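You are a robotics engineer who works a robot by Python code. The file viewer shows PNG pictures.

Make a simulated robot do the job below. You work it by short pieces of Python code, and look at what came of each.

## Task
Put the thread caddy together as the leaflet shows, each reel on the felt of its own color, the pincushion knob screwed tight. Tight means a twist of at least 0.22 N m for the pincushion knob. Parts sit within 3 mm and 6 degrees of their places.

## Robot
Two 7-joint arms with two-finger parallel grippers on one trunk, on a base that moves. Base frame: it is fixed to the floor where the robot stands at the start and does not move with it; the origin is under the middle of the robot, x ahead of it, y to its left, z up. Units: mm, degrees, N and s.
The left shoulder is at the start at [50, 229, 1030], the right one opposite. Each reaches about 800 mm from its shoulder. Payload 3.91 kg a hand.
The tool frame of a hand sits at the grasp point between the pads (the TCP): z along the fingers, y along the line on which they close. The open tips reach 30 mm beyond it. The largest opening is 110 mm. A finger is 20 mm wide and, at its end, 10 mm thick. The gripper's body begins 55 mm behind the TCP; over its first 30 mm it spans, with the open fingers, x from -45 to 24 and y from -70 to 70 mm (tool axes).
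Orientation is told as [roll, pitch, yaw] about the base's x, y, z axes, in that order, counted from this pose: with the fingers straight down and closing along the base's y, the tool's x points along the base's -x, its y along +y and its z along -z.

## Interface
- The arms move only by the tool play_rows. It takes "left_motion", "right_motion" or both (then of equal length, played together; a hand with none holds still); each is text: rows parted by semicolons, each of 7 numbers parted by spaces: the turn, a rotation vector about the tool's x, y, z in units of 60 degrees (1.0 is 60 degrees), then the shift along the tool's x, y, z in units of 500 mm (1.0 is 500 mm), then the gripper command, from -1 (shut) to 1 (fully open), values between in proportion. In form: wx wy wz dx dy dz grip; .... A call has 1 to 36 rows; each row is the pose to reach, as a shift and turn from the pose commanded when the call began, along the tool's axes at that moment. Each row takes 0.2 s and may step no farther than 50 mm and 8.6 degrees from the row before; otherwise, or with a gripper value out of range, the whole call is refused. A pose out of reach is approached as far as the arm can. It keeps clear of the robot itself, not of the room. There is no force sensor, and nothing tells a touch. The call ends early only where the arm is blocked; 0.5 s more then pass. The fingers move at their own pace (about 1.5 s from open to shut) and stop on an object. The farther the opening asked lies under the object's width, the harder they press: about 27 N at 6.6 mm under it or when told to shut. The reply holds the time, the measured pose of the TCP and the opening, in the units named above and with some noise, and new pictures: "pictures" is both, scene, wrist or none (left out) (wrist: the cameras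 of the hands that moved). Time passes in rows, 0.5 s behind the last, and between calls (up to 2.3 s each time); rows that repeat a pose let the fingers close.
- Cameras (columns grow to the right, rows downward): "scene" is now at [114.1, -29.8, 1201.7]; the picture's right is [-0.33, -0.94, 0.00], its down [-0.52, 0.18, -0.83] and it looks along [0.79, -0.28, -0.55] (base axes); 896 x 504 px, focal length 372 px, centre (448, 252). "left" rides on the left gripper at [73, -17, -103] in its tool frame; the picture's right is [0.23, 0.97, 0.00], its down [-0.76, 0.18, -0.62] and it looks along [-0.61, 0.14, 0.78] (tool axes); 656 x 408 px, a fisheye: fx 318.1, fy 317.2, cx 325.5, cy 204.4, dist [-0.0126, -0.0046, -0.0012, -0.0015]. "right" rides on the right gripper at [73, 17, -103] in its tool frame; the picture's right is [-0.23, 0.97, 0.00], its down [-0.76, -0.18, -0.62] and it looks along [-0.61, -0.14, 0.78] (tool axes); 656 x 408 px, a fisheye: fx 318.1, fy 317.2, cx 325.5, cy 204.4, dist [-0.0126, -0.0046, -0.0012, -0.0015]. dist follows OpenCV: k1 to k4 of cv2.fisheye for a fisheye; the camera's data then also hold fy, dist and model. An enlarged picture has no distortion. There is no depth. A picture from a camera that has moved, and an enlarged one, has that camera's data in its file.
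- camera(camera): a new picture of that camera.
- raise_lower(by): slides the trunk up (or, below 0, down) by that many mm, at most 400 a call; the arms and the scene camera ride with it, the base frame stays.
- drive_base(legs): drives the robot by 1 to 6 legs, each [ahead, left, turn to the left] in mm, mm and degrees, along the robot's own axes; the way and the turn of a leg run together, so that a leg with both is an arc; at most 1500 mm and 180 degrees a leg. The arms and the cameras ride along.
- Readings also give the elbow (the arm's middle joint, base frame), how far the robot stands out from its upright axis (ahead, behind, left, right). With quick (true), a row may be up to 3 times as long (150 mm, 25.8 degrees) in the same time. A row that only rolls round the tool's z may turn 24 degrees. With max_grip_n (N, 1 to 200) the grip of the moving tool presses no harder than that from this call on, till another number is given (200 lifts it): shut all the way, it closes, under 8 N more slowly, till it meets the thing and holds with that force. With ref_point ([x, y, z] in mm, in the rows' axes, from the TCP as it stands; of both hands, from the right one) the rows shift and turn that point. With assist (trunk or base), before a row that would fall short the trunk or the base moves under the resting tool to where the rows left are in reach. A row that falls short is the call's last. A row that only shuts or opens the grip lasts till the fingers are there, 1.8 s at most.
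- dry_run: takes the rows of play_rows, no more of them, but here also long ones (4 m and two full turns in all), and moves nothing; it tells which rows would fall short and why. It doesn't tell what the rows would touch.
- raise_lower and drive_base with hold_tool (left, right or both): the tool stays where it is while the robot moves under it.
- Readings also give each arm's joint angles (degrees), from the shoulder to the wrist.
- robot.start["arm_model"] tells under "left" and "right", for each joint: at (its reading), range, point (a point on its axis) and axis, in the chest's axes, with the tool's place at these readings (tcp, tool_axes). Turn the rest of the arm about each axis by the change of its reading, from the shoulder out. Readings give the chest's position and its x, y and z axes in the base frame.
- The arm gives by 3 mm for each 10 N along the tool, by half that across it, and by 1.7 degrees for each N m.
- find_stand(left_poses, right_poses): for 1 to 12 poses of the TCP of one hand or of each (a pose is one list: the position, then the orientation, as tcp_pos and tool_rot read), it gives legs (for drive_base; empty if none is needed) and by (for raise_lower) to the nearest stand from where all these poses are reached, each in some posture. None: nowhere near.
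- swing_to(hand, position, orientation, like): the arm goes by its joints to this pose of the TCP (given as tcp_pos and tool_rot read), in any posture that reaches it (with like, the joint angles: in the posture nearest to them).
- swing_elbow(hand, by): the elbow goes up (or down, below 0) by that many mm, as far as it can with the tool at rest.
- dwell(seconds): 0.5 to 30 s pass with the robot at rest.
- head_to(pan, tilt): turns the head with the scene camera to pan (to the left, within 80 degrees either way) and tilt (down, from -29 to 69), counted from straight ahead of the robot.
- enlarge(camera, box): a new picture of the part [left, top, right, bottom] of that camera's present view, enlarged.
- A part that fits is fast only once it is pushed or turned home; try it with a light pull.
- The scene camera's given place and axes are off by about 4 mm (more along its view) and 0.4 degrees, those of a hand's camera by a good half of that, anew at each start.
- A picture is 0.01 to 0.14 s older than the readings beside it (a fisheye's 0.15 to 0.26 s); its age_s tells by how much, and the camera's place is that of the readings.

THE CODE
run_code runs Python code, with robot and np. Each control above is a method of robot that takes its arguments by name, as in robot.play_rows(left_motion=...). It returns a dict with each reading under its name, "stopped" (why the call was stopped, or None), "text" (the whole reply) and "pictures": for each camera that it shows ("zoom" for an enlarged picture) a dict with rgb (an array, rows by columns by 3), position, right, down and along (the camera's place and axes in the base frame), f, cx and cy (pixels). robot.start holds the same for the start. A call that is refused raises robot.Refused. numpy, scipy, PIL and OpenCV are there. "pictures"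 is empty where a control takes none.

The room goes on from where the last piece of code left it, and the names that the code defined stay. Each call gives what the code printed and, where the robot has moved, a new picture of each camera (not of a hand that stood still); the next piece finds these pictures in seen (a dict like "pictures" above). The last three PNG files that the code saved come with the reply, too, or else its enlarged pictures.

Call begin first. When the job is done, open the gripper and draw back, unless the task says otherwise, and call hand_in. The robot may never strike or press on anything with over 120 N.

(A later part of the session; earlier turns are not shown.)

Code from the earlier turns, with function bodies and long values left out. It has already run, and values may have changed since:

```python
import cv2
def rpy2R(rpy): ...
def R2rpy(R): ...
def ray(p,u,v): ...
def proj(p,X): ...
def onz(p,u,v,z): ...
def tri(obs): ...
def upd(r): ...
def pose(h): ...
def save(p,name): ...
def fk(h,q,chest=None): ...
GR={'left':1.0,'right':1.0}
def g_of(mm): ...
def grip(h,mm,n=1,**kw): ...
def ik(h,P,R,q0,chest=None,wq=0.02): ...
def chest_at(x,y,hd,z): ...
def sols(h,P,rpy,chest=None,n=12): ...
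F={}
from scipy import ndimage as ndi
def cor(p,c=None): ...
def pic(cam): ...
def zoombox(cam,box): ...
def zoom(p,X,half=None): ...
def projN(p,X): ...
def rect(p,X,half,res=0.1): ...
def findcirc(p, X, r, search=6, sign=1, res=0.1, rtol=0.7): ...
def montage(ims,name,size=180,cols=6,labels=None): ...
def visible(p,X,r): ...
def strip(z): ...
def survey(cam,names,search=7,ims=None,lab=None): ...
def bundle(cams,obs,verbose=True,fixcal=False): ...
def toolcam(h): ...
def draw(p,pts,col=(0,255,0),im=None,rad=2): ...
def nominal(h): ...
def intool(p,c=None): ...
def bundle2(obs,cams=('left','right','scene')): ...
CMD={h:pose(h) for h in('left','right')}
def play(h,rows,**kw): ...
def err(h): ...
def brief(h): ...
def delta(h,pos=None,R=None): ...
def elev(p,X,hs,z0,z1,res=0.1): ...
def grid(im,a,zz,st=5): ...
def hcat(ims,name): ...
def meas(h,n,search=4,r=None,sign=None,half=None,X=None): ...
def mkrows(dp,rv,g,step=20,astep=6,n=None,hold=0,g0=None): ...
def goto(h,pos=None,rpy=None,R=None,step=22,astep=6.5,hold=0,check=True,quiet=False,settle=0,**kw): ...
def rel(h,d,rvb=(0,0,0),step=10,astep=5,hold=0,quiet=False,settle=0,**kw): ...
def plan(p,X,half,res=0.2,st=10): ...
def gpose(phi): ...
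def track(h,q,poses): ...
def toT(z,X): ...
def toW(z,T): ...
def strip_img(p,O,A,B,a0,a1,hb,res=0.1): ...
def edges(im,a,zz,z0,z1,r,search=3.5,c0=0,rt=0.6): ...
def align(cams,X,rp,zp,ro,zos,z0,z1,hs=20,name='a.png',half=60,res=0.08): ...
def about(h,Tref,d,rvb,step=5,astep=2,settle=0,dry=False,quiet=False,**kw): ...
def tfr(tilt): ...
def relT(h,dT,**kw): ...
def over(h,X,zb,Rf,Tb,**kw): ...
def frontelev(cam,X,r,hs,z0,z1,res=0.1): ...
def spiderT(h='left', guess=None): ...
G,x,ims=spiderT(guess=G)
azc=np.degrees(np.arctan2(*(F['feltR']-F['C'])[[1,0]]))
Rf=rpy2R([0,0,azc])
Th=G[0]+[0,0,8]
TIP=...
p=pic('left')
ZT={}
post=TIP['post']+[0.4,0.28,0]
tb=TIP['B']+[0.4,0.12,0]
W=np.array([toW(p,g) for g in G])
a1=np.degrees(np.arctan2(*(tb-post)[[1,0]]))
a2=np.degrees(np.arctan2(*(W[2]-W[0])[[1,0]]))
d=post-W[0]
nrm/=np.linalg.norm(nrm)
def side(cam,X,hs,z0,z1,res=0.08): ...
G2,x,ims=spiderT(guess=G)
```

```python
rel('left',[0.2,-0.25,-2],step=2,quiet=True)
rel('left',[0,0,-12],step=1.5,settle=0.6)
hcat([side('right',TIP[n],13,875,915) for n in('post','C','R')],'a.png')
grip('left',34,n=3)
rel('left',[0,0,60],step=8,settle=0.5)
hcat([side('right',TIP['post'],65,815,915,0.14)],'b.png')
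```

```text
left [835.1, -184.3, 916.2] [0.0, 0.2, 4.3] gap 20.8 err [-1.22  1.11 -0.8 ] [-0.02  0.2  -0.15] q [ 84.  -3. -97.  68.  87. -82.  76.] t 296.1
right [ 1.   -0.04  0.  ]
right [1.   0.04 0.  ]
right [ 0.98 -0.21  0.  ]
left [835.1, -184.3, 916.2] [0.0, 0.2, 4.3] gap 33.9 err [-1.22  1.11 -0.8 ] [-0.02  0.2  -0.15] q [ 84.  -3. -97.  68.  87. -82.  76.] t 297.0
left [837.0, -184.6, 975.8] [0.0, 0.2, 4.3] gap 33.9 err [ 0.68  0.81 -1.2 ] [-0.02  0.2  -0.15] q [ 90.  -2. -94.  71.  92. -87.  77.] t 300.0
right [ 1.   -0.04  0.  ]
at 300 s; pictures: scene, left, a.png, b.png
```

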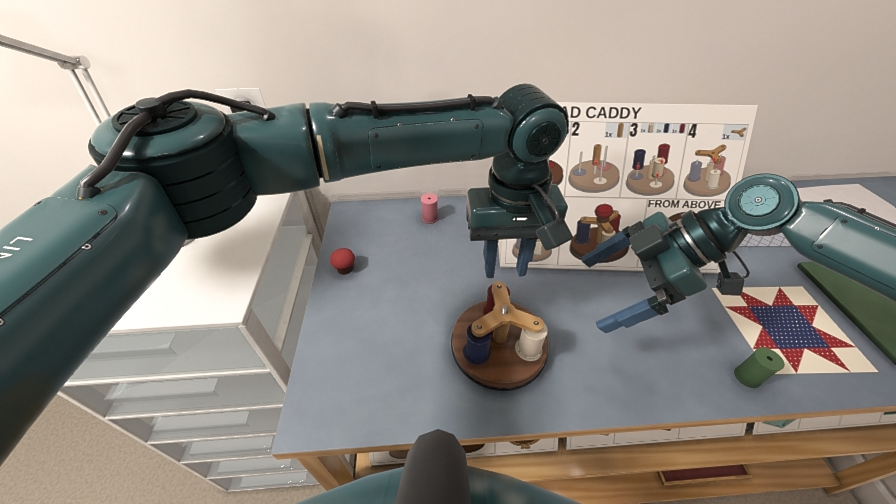

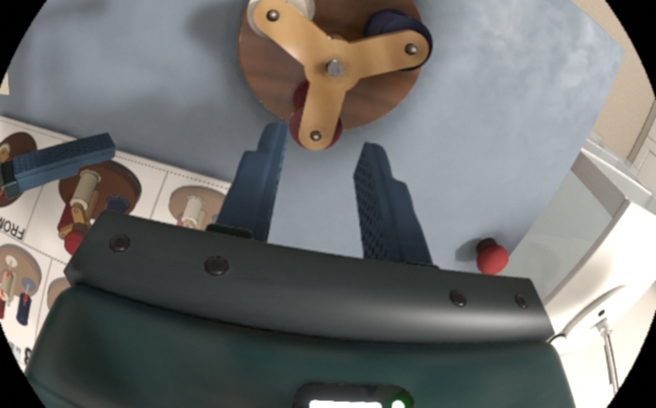

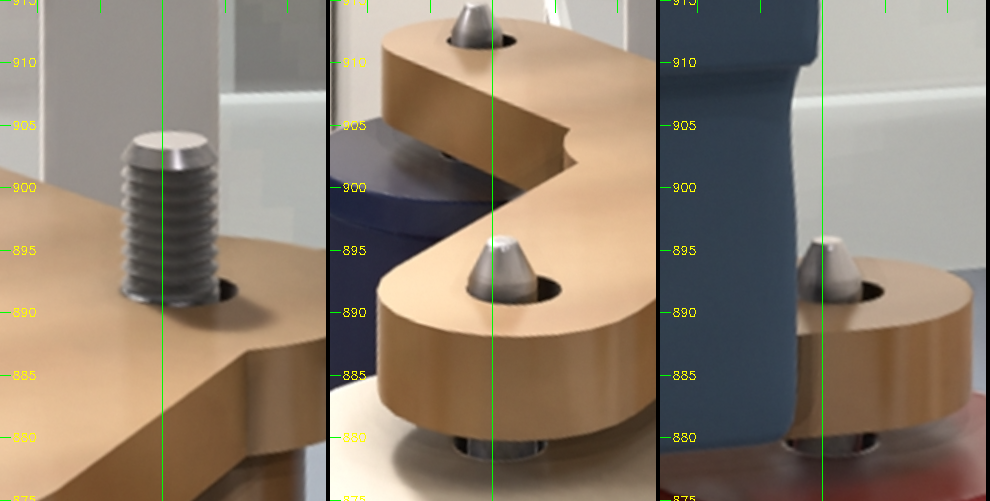

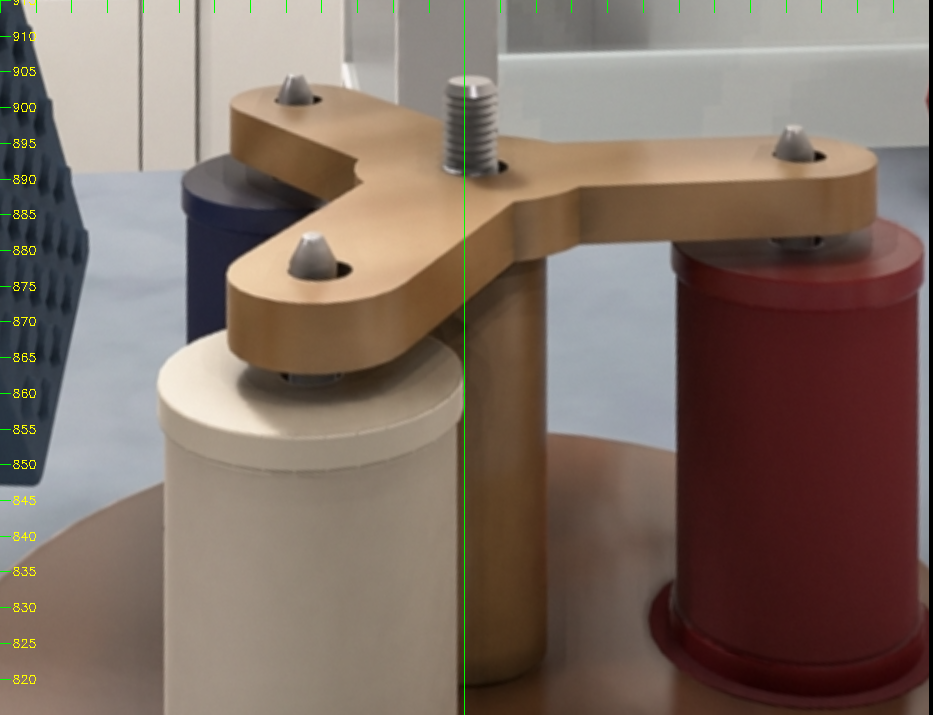

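```python
K=np.array([977,95.5,829.])
GR['left']=1
goto('left',[890,40,960],[0,-20,0])
goto('left',[915,95,862],[0,-42,0],step=15,settle=0.5)
hcat([side('left',K,32,785,860,0.1),side('right',K,32,785,860,0.1)],'a.png')
```

```text
left [887.6, 40.2, 957.2] [-0.1, -20.0, 0.1] gap 110.2 err [-2.4  0.2 -2.8] [-0.09 -0.    0.07] q [  92.   37. -101.  102.   70.  -72.   69.] t 303.4
left [914.6, 94.2, 860.9] [0.1, -41.5, 0.0] gap 110.2 err [-0.4 -0.8 -1.1] [0.07 0.5  0.07] q [  76.   44. -107.  102.   27.  -55.   87.] t 306.4
left [ 0.1 -1.   0. ]
right [ 0.95 -0.31  0.  ]
at 306 s; pictures: scene, left, a.png
```

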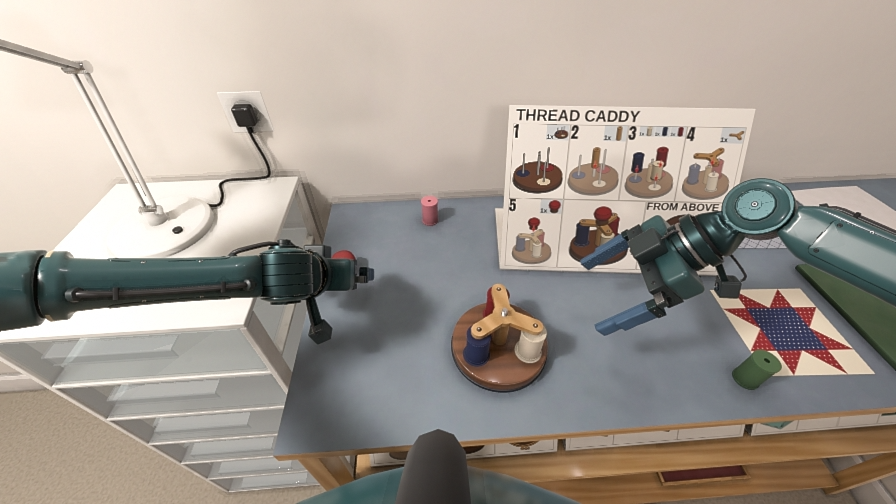

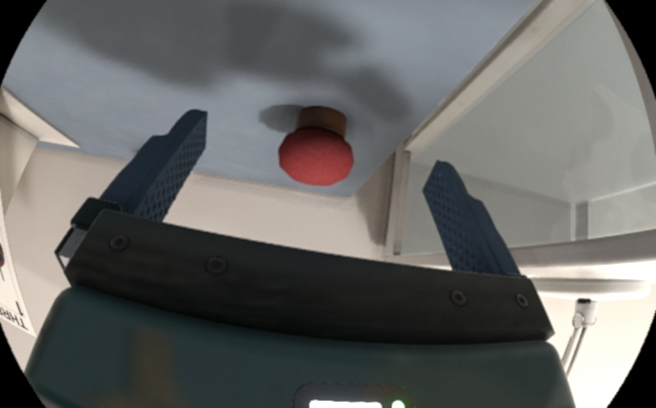

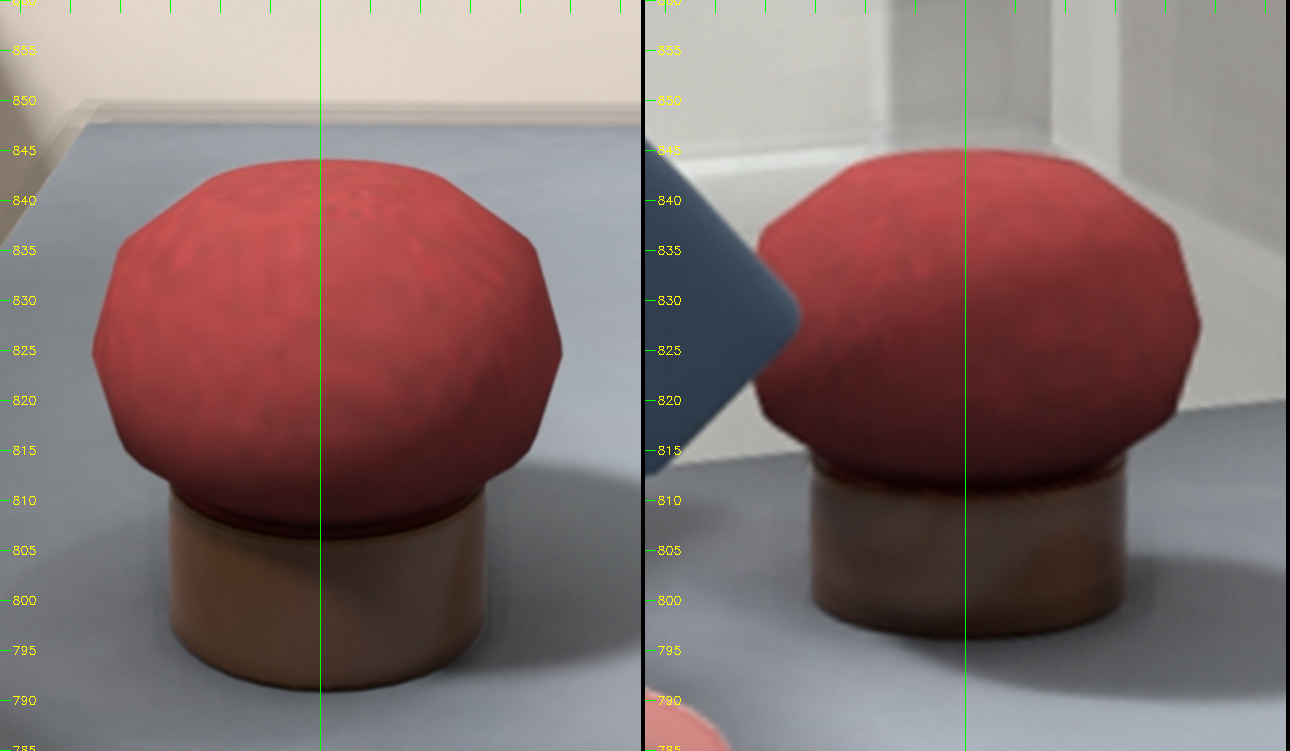

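```python
K=np.array([977.2,94.8,826.5])
pr=pic('right');azk=np.degrees(np.arctan2(*(K-pr['position'])[[1,0]]))-90;print(azk)
GR['left']=g_of(66)
goto('left',[925,90,925],[0,-30,-6],step=15)
goto('left',[K[0],K[1],905],[0,0,azk],step=15)
goto('left',[K[0],K[1],860],[0,0,azk],step=8,settle=0.6)
hcat([side('left',K,40,775,865,0.14),side('right',K,32,790,875,0.14)],'a.png')
```

```text
-18.222980379826737
left [925.0, 90.0, 923.4] [-0.2, -29.8, -5.9] gap 65.4 err [-0.   0.  -1.6] [-0.15  0.22  0.  ] q [  88.   44. -105.  100.   58.  -57.   62.] t 308.2
left [977.8, 95.4, 904.5] [-0.2, 0.2, -18.4] gap 65.4 err [ 0.6  0.6 -0.5] [-0.13  0.25 -0.18] q [  86.   22. -103.   52.   96.  -76.   11.] t 310.9
left [976.2, 95.2, 858.9] [-0.2, 0.1, -18.5] gap 65.4 err [-1.   0.4 -1.1] [-0.16  0.16 -0.28] q [  81.   19. -103.   47.   95.  -73.    9.] t 313.7
left [-0.1 -1.   0. ]
right [ 0.95 -0.31  0.  ]
at 314 s; pictures: scene, left, a.png
```

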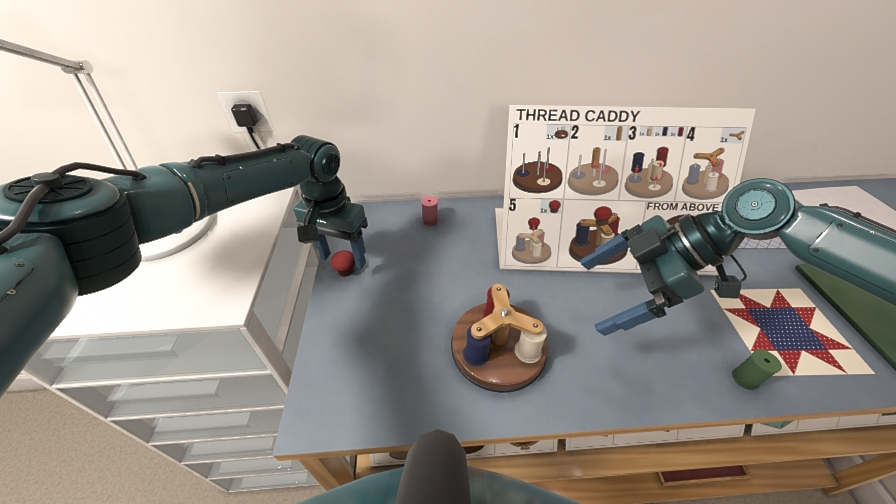

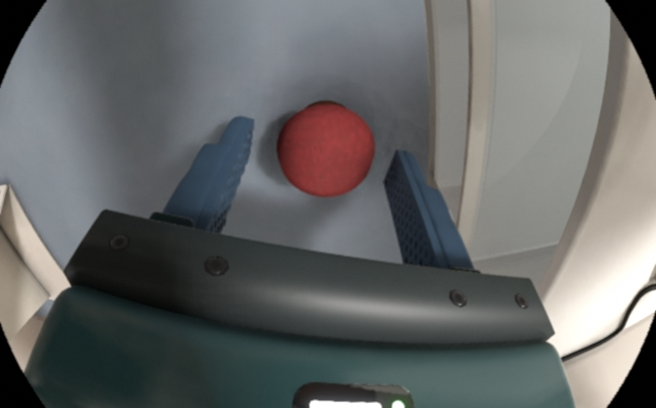

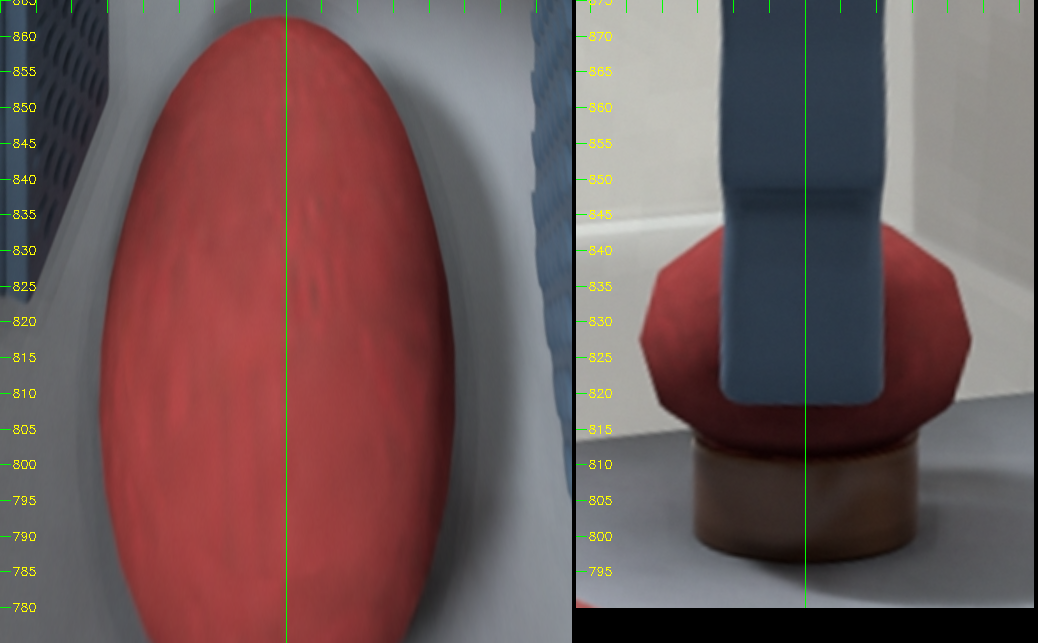

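```python
p=pic('left');T=toT(p,K+[0.1,1.2,0]);print(T)
GR['left']=g_of(58)
relT('left',[-0.5,T[1],17],step=4,settle=0.6)
i1=side('right',K,32,790,875,0.1)
grip('left',51,n=2)
hcat([i1,side('left',K,40,785,865,0.14)],'a.png');p=pic('left');print(toT(p,K))
```

```text
[-0.34  1.77 31.78]
left [978.9, 96.1, 840.9] [-0.2, 0.1, -18.5] gap 57.5 err [ 0.67 -0.22 -2.1 ] [-0.16  0.16 -0.28] q [  79.   18. -102.   43.   94.  -72.    7.] t 316.0
right [ 0.95 -0.31  0.  ]
left [979.0, 96.2, 841.0] [-0.2, 0.1, -18.5] gap 51.6 err [ 0.77 -0.12 -2.  ] [-0.16  0.16 -0.28] q [  79.   18. -102.   43.   94.  -72.    7.] t 316.7
left [-0.12 -0.99  0.  ]
[ 1.41 -1.65 14.29]
at 317 s; pictures: scene, left, a.png
```

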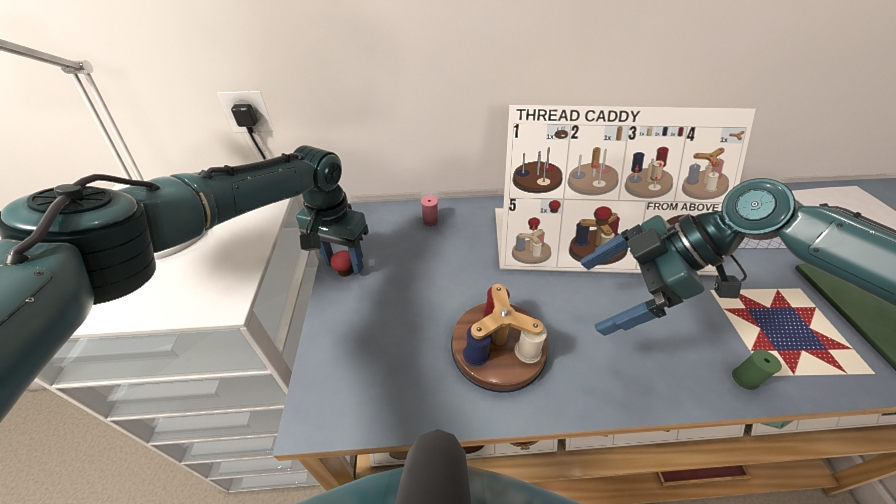

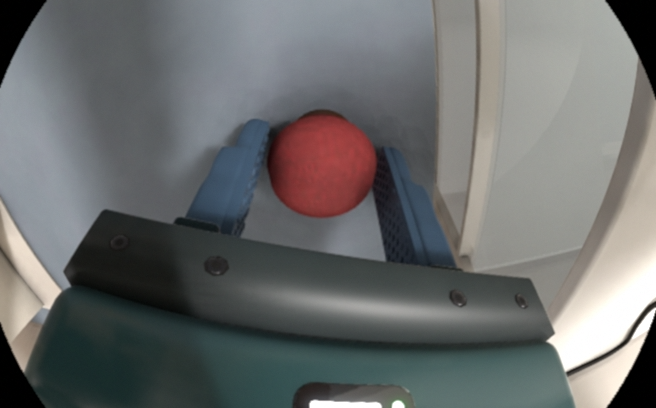

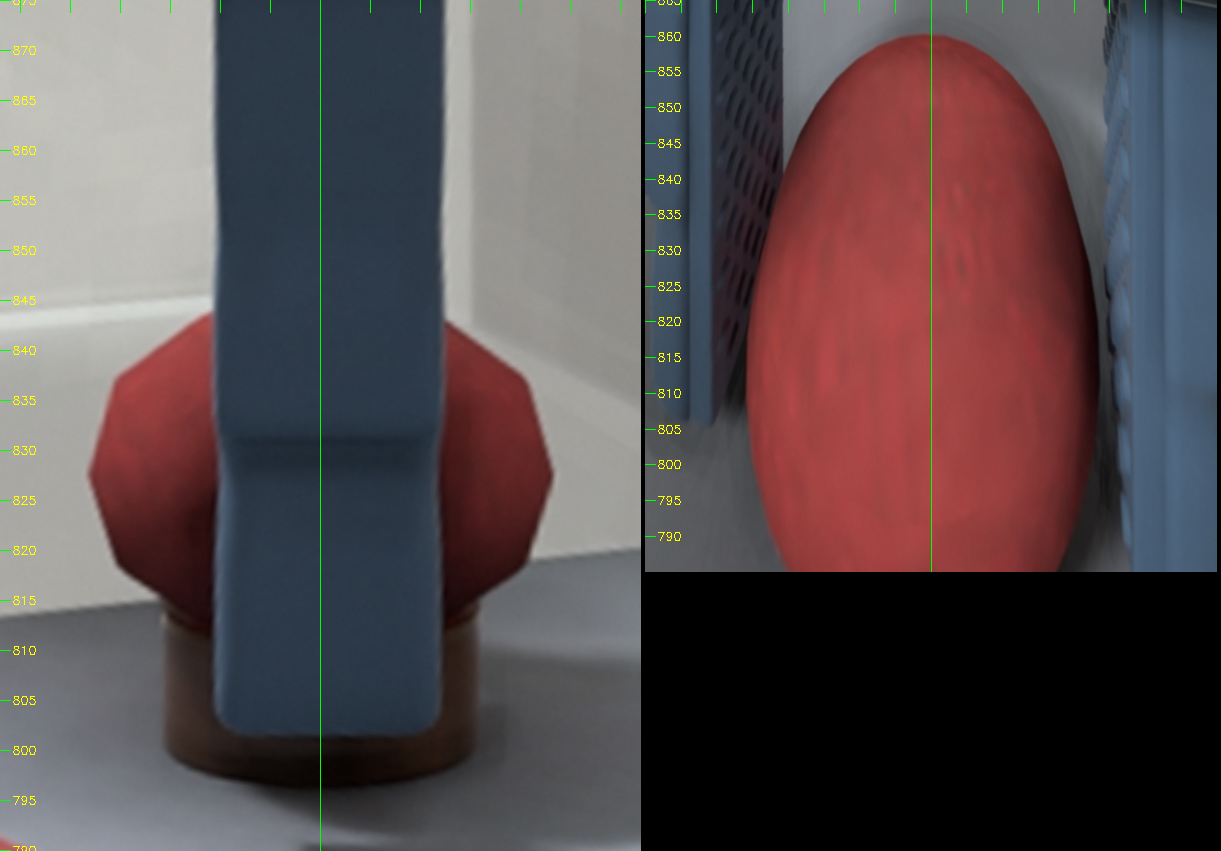

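```python
relT('left',[0.7,-0.35,0],settle=0.5)
i1=side('right',K,32,790,875,0.1)
grip('left',0,n=5)
rel('left',[0,0,25],step=5,settle=0.5)
hcat([i1,side('right',K,32,815,900,0.1)],'a.png')
```

```text
left [978.9, 96.1, 840.9] [-0.2, 0.1, -18.5] gap 51.6 err [ 1.45 -0.11 -2.1 ] [-0.16  0.16 -0.28] q [  79.   18. -102.   43.   94.  -72.    7.] t 317.7
right [ 0.95 -0.31  0.  ]
left [978.7, 96.3, 840.8] [-0.1, 0.2, -18.4] gap 45.3 err [ 1.25  0.09 -2.2 ] [-0.03  0.22 -0.18] q [  79.   18. -102.   43.   94.  -72.    8.] t 319.1
left [976.8, 97.0, 866.2] [-0.1, 0.2, -18.4] gap 45.3 err [-0.65  0.79 -1.8 ] [-0.03  0.22 -0.18] q [  81.   20. -102.   48.   94.  -74.    9.] t 321.4
right [ 0.95 -0.31  0.  ]
at 321 s; pictures: scene, left, a.png
```

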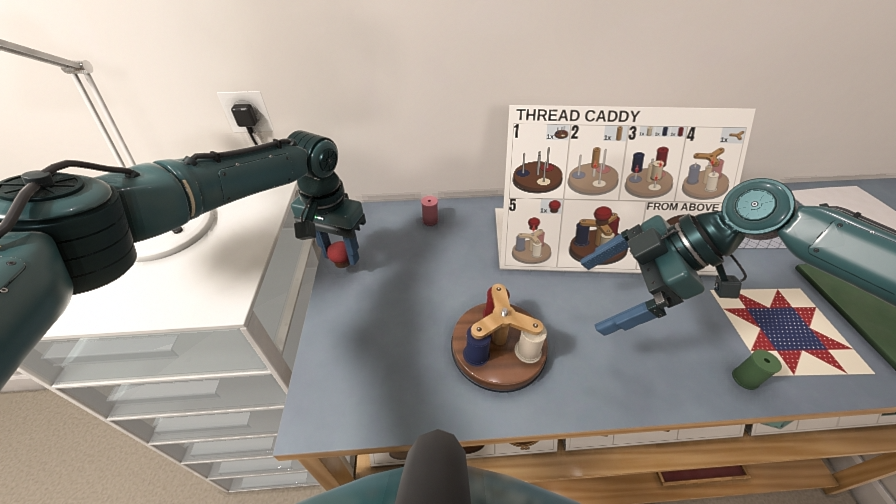

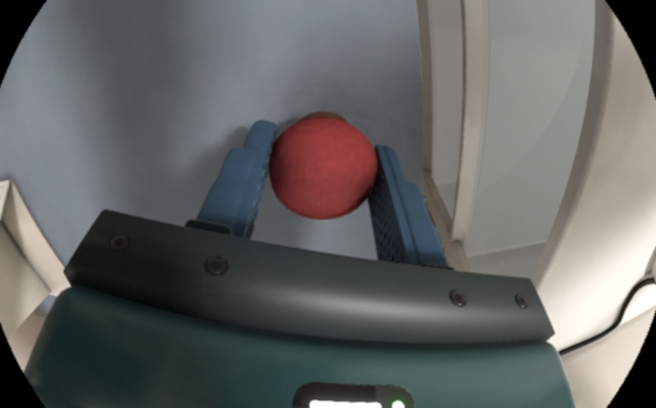

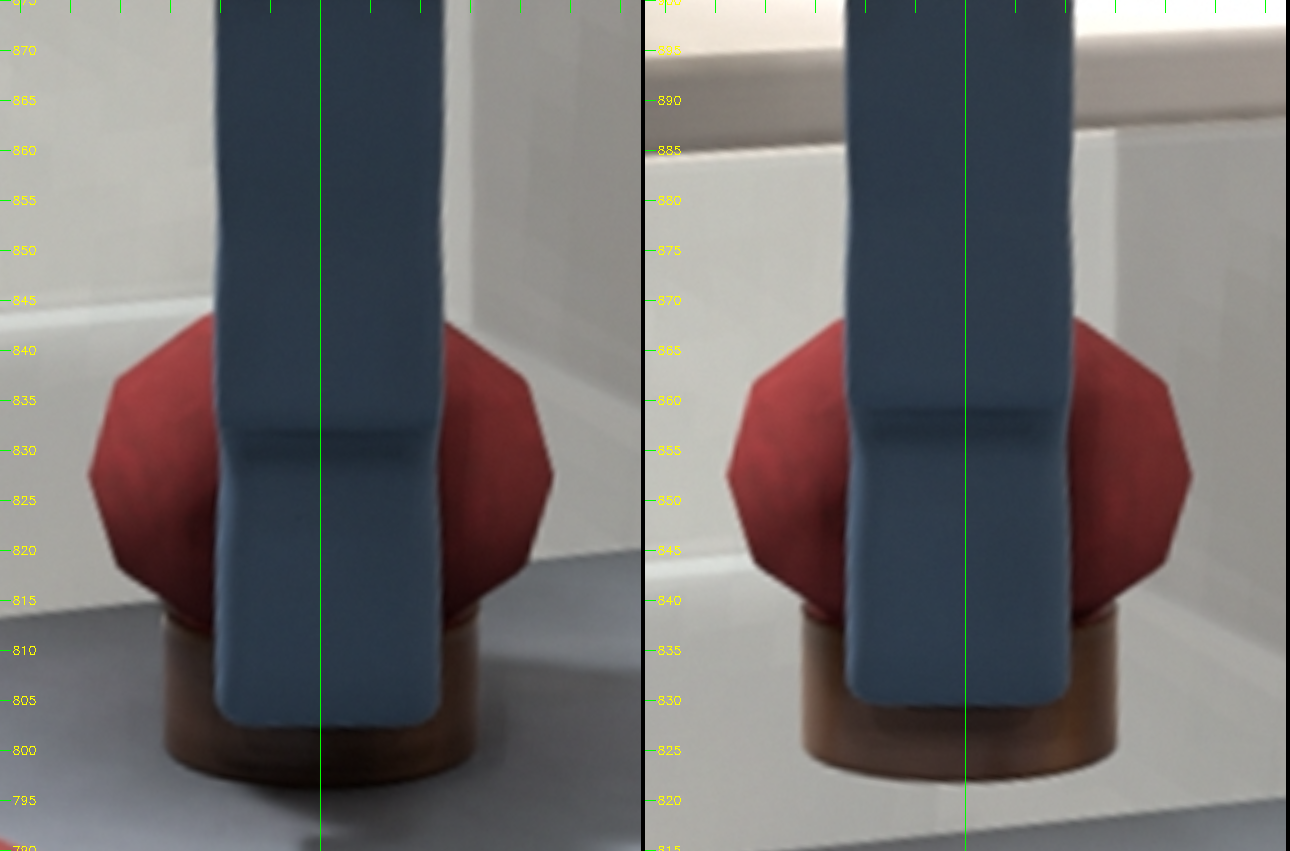

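```python
Tk=np.array([0,0,41.5])
goto('left',[940,60,990],[0,0,0],step=18)
goto('left',[850,-100,1000],[0,0,60])
Rf=rpy2R([0,0,85])
over('left',F['C']+[0.4,0,0],935,Rf,Tk)
r=over('left',F['C']+[0.4,0,0],911,Rf,Tk,step=6,settle=0.6);print(r['text'])
hcat([side('right',TIP['post'],28,885,960,0.1),side('scene',TIP['post'],28,885,960,0.1),side('scene',TIP['B'],8,885,905,0.1),side('scene',TIP['C'],8,885,905,0.1)],'a.png')
```

```text
left [941.1, 60.8, 987.9] [0.0, 0.0, 0.0] gap 45.3 err [ 1.1  0.8 -2.1] [-0. -0.  0.] q [  95.   26. -100.   69.   97.  -84.   42.] t 323.9
left [848.8, -98.7, 1000.3] [0.2, 0.0, 59.8] gap 45.3 err [-1.2  1.3  0.3] [ 0.1   0.17 -0.2 ] q [ 100.   12. -103.   82.  101.  -81.  129.] t 326.9
left [808.1, -188.3, 976.5] [0.3, 0.2, 84.8] gap 45.3 err [ 0.38 -1.14 -0.  ] [-0.17  0.32 -0.2 ] q [  97.   -2. -103.   78.  100.  -78.  163.] t 328.8
left [807.7, -185.7, 952.9] [0.3, 0.2, 84.7] gap 45.3 err [-0.02  1.46  0.4 ] [-0.17  0.32 -0.3 ] q [  96.   -2. -106.   78.  100.  -75.  162.] t 330.9
time_s: 330.3
left_tcp_pos: [807.5, -186.1, 953.2]
left_tool_rot: [0.3, 0.2, 84.7]
left_finger_gap: 45.3
left_joint angles: [96.4, -2.5, -106.2, 77.5, 100.5, -75.4, 162.4]
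left_elbow: [727.5, 93.4, 1215.0]
right_tcp_pos: [825.7, -334.9, 933.4]
right_tool_rot: [0.2, -40.0, 84.7]
right_finger_gap: 109.9
right_joint angles: [54.9, 63.4, -63.8, 99.0, 108.8, -64.2, -61.4]
right_elbow: [551.5, -602.4, 1103.7]
left joints allow a turn about the tool's z of: [330.0, -10.0]
trunk travel left (down, up): [-408.0, 95.0]
robot x, y, heading: [369.5, -103.8, -0.3]
stands out: [525.0, 295.0, 295.0, 566.0]
chest position: [371.0, -102.8, 1184.6]
chest axes: [[1.0, 0.0, 0.0], [0.0, 1.0, 0.0001], [0.0, -0.0001, 1.0]]
head pan, tilt: [0.0, 45.0]
right [ 1.   -0.04  0.  ]
scene [-0.25 -0.97  0.  ]
scene [-0.15 -0.99  0.  ]
scene [-0.38 -0.92  0.  ]
at 331 s; pictures: scene, left, a.png
```

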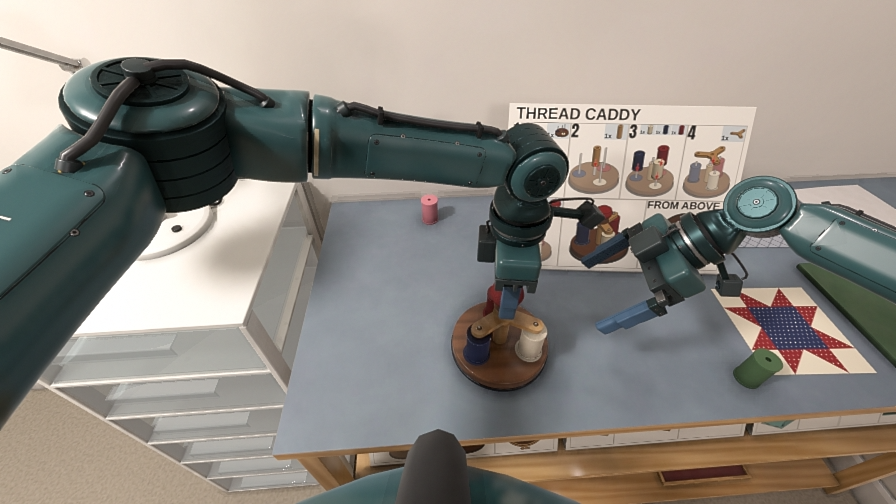

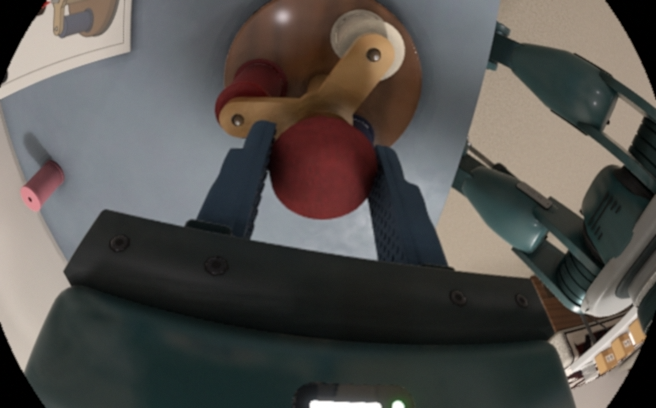

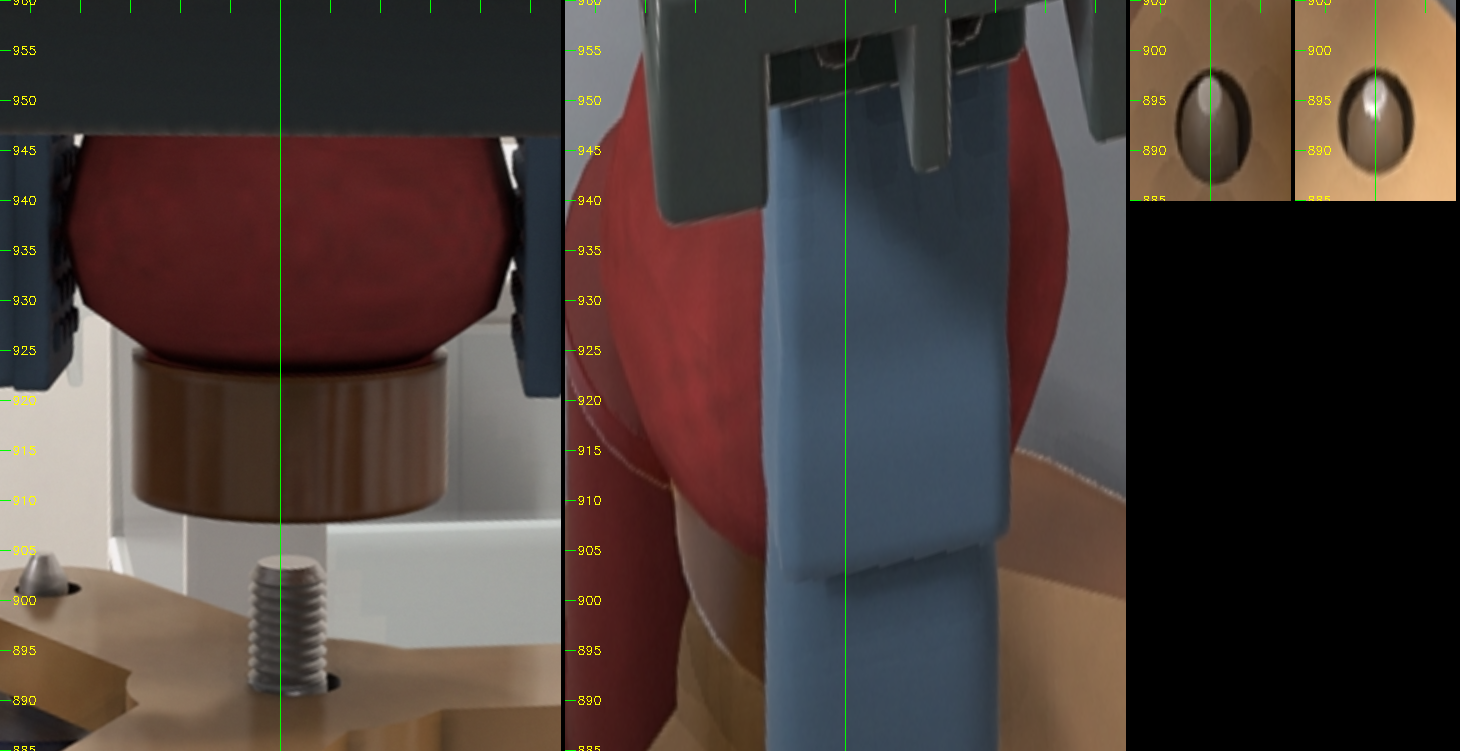

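```python
rel('left',[-0.1,-0.85,-5],step=2,settle=0.6)
def kview(name='a.png',z0=885,z1=950):
    p=pic('right');X=TIP['post'];z=zoom(p,np.array([X[0],X[1],915.]),55)
    im,s,a,zz=elev(z,X,28,z0,z1,0.08)
    return z,im,a,zz
z,im,a,zz=kview();print(edges(im,a,zz,893,899,3.9,2,rt=0.2),edges(im,a,zz,909,917,15.8,3,rt=0.4))
hcat([grid(im,a,zz),side('scene',TIP['post'],28,895,960,0.08),side('scene',TIP['B'],8,885,905,0.08),side('scene',TIP['C'],8,885,905,0.08)],'a.png')
```

```text
left [808.6, -187.7, 946.6] [0.3, 0.2, 84.7] gap 45.3 err [ 0.98  0.31 -0.9 ] [-0.17  0.32 -0.3 ] q [  96.   -3. -106.   77.  100.  -75.  162.] t 332.8
(np.float64(0.6799999999999429), np.float64(3.819999999999997)) (np.float64(0.8799999999999173), np.float64(15.679999999999994))
scene [-0.25 -0.97  0.  ]
scene [-0.15 -0.99  0.  ]
scene [-0.38 -0.92  0.  ]
at 333 s; pictures: scene, left, a.png
```

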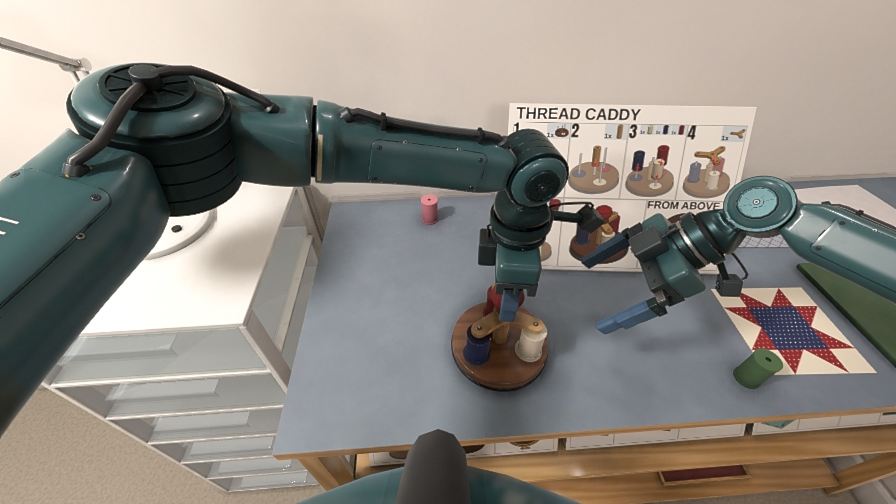

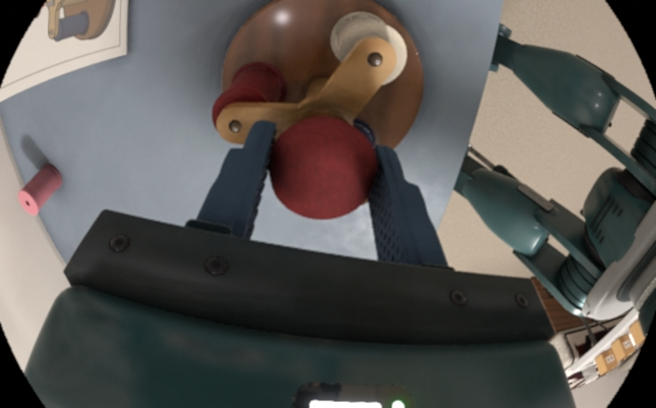

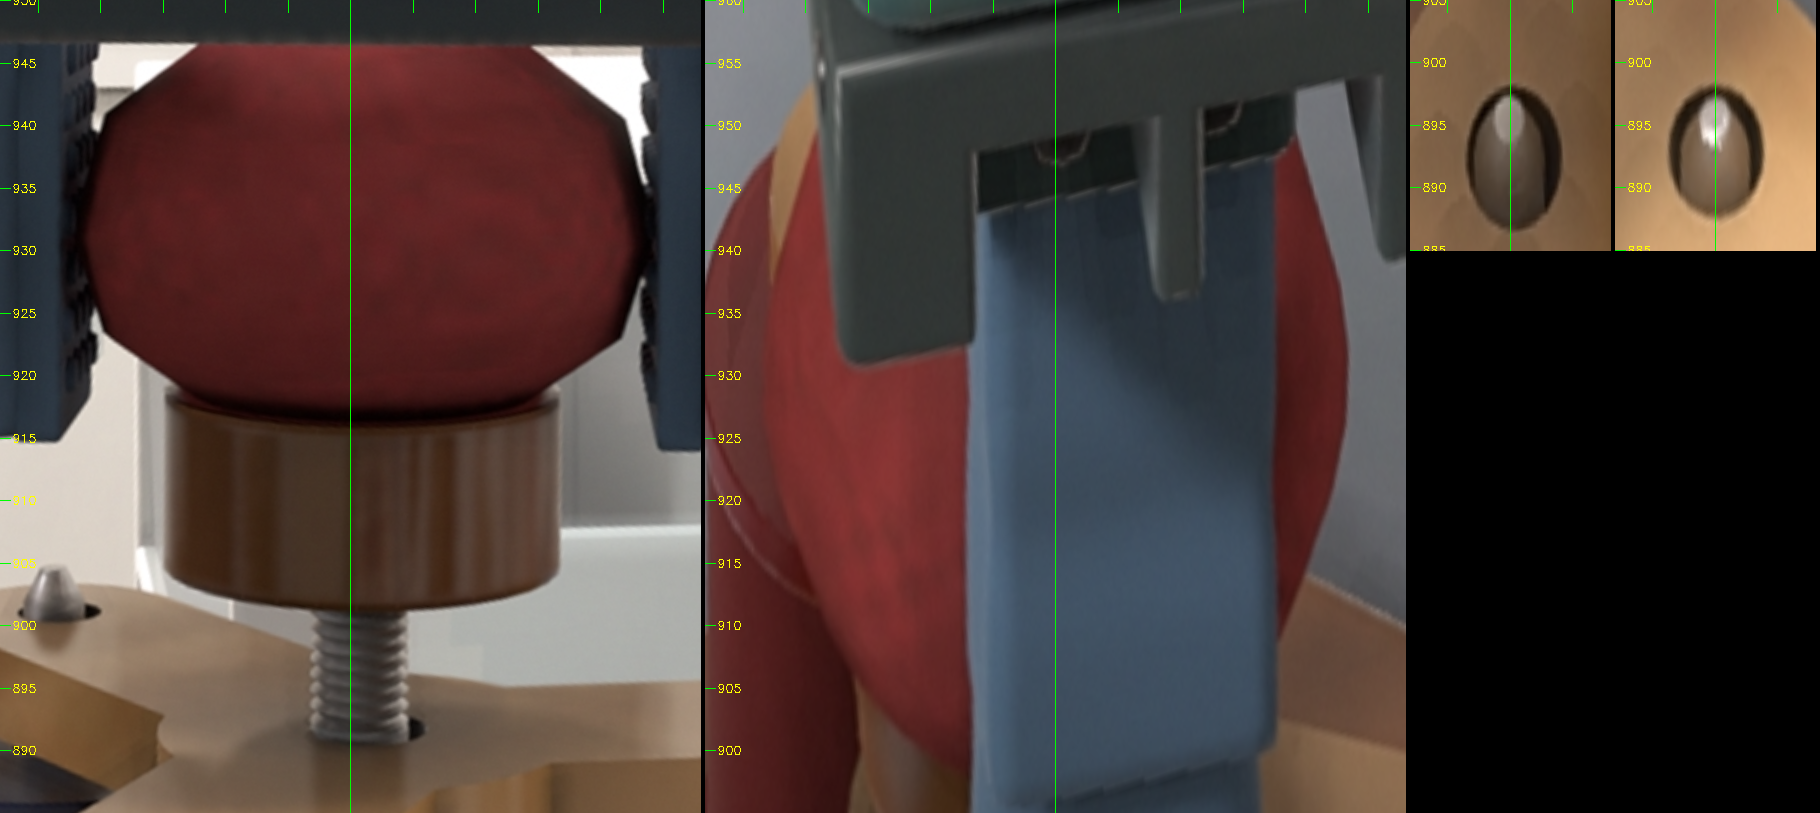

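```python
def kmeas(ims=None):
    z,im,a,zz=kview(z0=880,z1=945)
    g=ndi.gaussian_filter(im.astype(float).sum(-1),1.5)
    cols=(a>-3)&(a<5);pr=g[:,cols].mean(1);k=(zz>898)&(zz<922)
    d2=ndi.gaussian_filter1d(pr,5,order=2);zl=zz[k][d2[k].argmax()]
    cn=edges(im,a,zz,zl-9,zl-3,15.8,3,rt=0.4)
    # reference: the spider's hole at the red pin
    zr=zoom(pic('right'),TIP['R'],45);i2,s2,a2,z2=elev(zr,TIP['R'],8,886,900,0.08)
    g2=ndi.gaussian_filter(i2.astype(float).sum(-1),1.5);i,j=np.unravel_index(g2[z2>889].argmin(),g2[z2>889].shape)
    print('cmd z %.2f  line z %.2f  neck s %.2f r %.2f  ref z %.2f s %.2f'%(CMD['left'][0][2],zl,cn[0],cn[1],z2[i],a2[j]))
    if ims is not None: ims.append(cv2.resize(grid(im,a,zz),None,fx=0.55,fy=0.55,interpolation=cv2.INTER_AREA))
    return zl
ims=[];kmeas(ims)
for i in range(3):
    rel('left',[-0.07,0,-1.5],step=1,settle=0.5,quiet=True);kmeas(ims)
hcat(ims,'a.png')
```

```text
cmd z 947.50  line z 901.40  neck s -3.00 r 15.40  ref z 891.76 s 3.92
cmd z 946.00  line z 901.08  neck s -2.28 r 16.12  ref z 891.68 s 3.84
cmd z 944.50  line z 899.48  neck s -2.92 r 16.04  ref z 891.76 s 3.92
cmd z 943.00  line z 899.08  neck s 0.64 r 15.92  ref z 891.60 s 4.00
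at 337 s; pictures: scene, left, a.png
```

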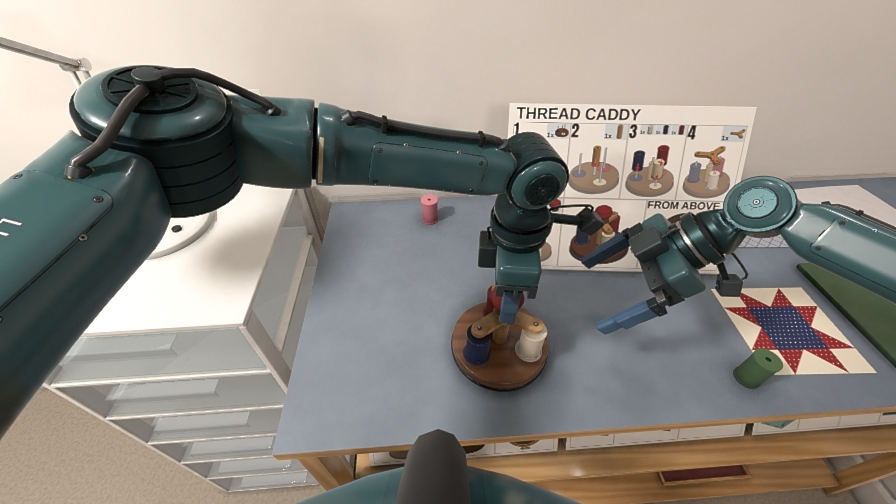

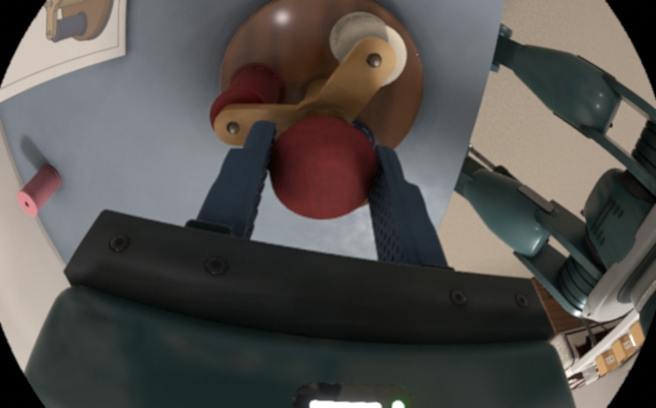

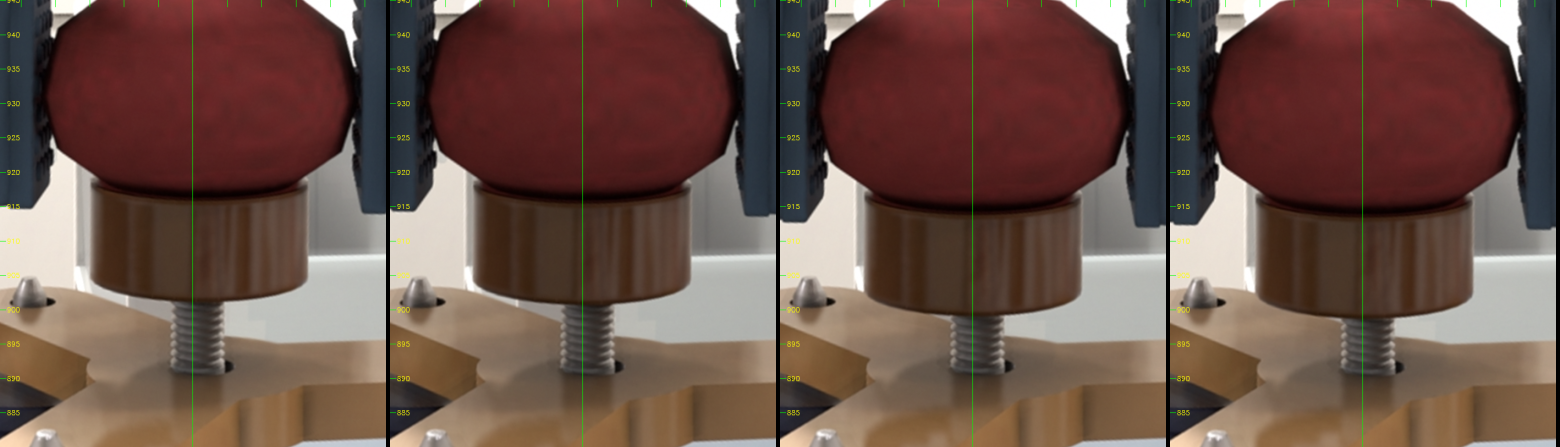

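```python
def kmeas(ims=None):
    z,im,a,zz=kview(z0=880,z1=945)
    g=ndi.gaussian_filter(im.astype(float).sum(-1),1.5)
    cols=(a>-3)&(a<5);pr=g[:,cols].mean(1);k=(zz>885)&(zz<903)
    d2=ndi.gaussian_filter1d(pr,5,order=2);zl=zz[k][d2[k].argmax()]
    cn=edges(im,a,zz,zl+6,zl+12,15.8,3,rt=0.4)
    zr=zoom(pic('right'),TIP['R'],45);i2,s2,a2,z2=elev(zr,TIP['R'],8,886,900,0.08)
    g2=ndi.gaussian_filter(i2.astype(float).sum(-1),1.5);i,j=np.unravel_index(g2[z2>889].argmin(),g2[z2>889].shape)
    print('cmd z %.2f yaw %.1f rim z %.2f  neck s %.2f r %.2f  ref z %.2f s %.2f'%(CMD['left'][0][2],R2rpy(CMD['left'][1])[2],zl,cn[0],cn[1],z2[i],a2[j]))
    if ims is not None: ims.append(cv2.resize(grid(im,a,zz),None,fx=0.55,fy=0.55,interpolation=cv2.INTER_AREA))
    return zl
def turn(deg,dz=0,astep=8,settle=0.5,quiet=False,**kw):
    r=play('left',mkrows([0,0,dz],[0,0,deg],GR['left'],step=5,astep=astep),**kw)
    if settle: upd(robot.dwell(seconds=settle))
    if not quiet: print(brief('left'))
    return r
ims=[]
rel('left',[0,0,-1.5],step=1,settle=0.5);kmeas(ims)
turn(90,0.3,astep=6);kmeas(ims)
hcat(ims,'a.png')
```

```text
left [807.3, -187.5, 940.7] [0.2, 0.2, 84.7] gap 45.3 err [-0.11  0.51 -0.8 ] [-0.18  0.22 -0.3 ] q [  95.   -3. -107.   77.   99.  -74.  163.] t 338.4
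cmd z 941.50 yaw 85.0 rim z 895.24  neck s 0.16 r 15.76  ref z 891.68 s 3.92
left [806.8, -187.7, 940.4] [0.1, -0.1, -4.8] gap 45.3 err [-0.61  0.31 -0.8 ] [ 0.09 -0.11  0.2 ] q [  91.   -2. -103.   77.   94.  -78.   74.] t 343.2
cmd z 941.20 yaw -5.0 rim z 894.84  neck s 0.12 r 15.80  ref z 891.68 s 3.84
at 343 s; pictures: scene, left, a.png
```

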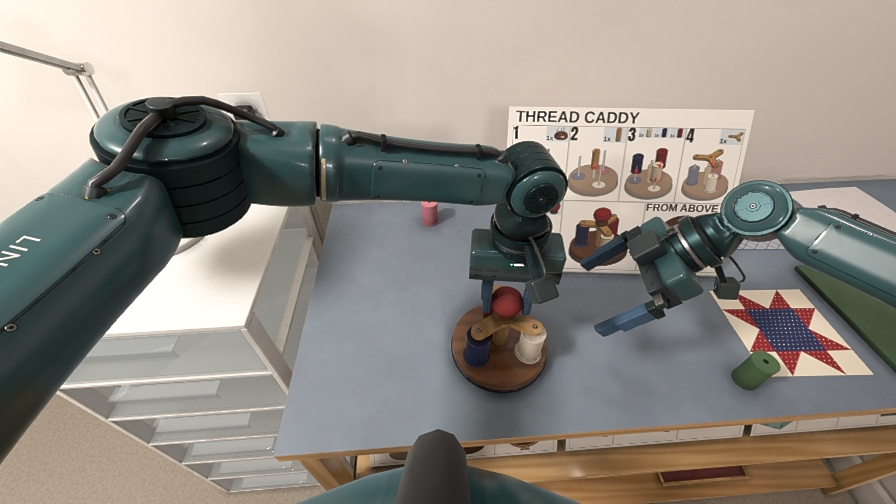

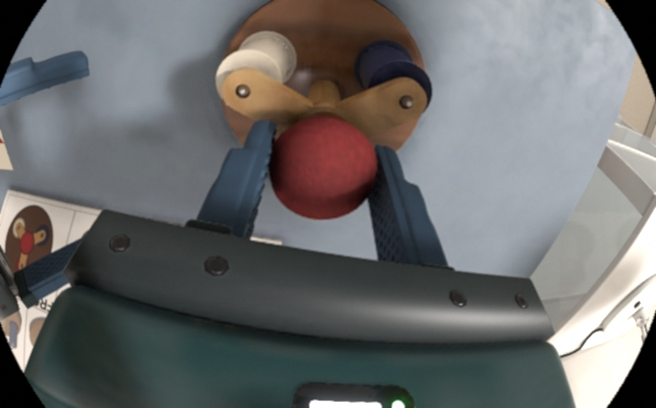

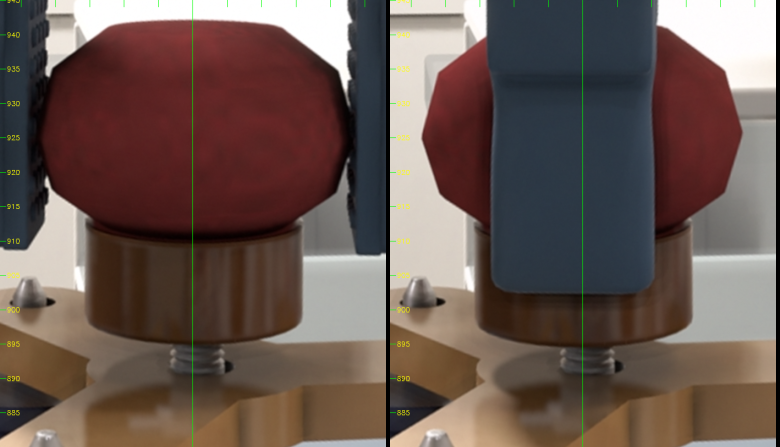

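```python
ims=[]
rel('left',[0.4,0,-2],step=1,settle=0.5);kmeas(ims)
rel('left',[0,0,-1.5],step=1,settle=0.5);kmeas(ims)
hcat(ims,'a.png')
```

```text
left [806.4, -186.2, 938.5] [0.1, -0.1, -4.8] gap 45.3 err [-1.41  1.81 -0.7 ] [ 0.09 -0.11  0.2 ] q [  91.   -2. -103.   77.   94.  -78.   74.] t 344.5
cmd z 939.20 yaw -5.0 rim z 893.64  neck s 0.36 r 15.80  ref z 891.76 s 3.92
left [807.5, -186.7, 938.1] [0.0, 0.0, -4.9] gap 45.3 err [-0.31  1.31  0.4 ] [-0.  -0.   0.1] q [  91.   -2. -103.   77.   94.  -77.   74.] t 345.7
cmd z 937.70 yaw -5.0 rim z 899.56  neck s 0.52 r 15.72  ref z 891.68 s 3.76
at 346 s; pictures: scene, a.png
```

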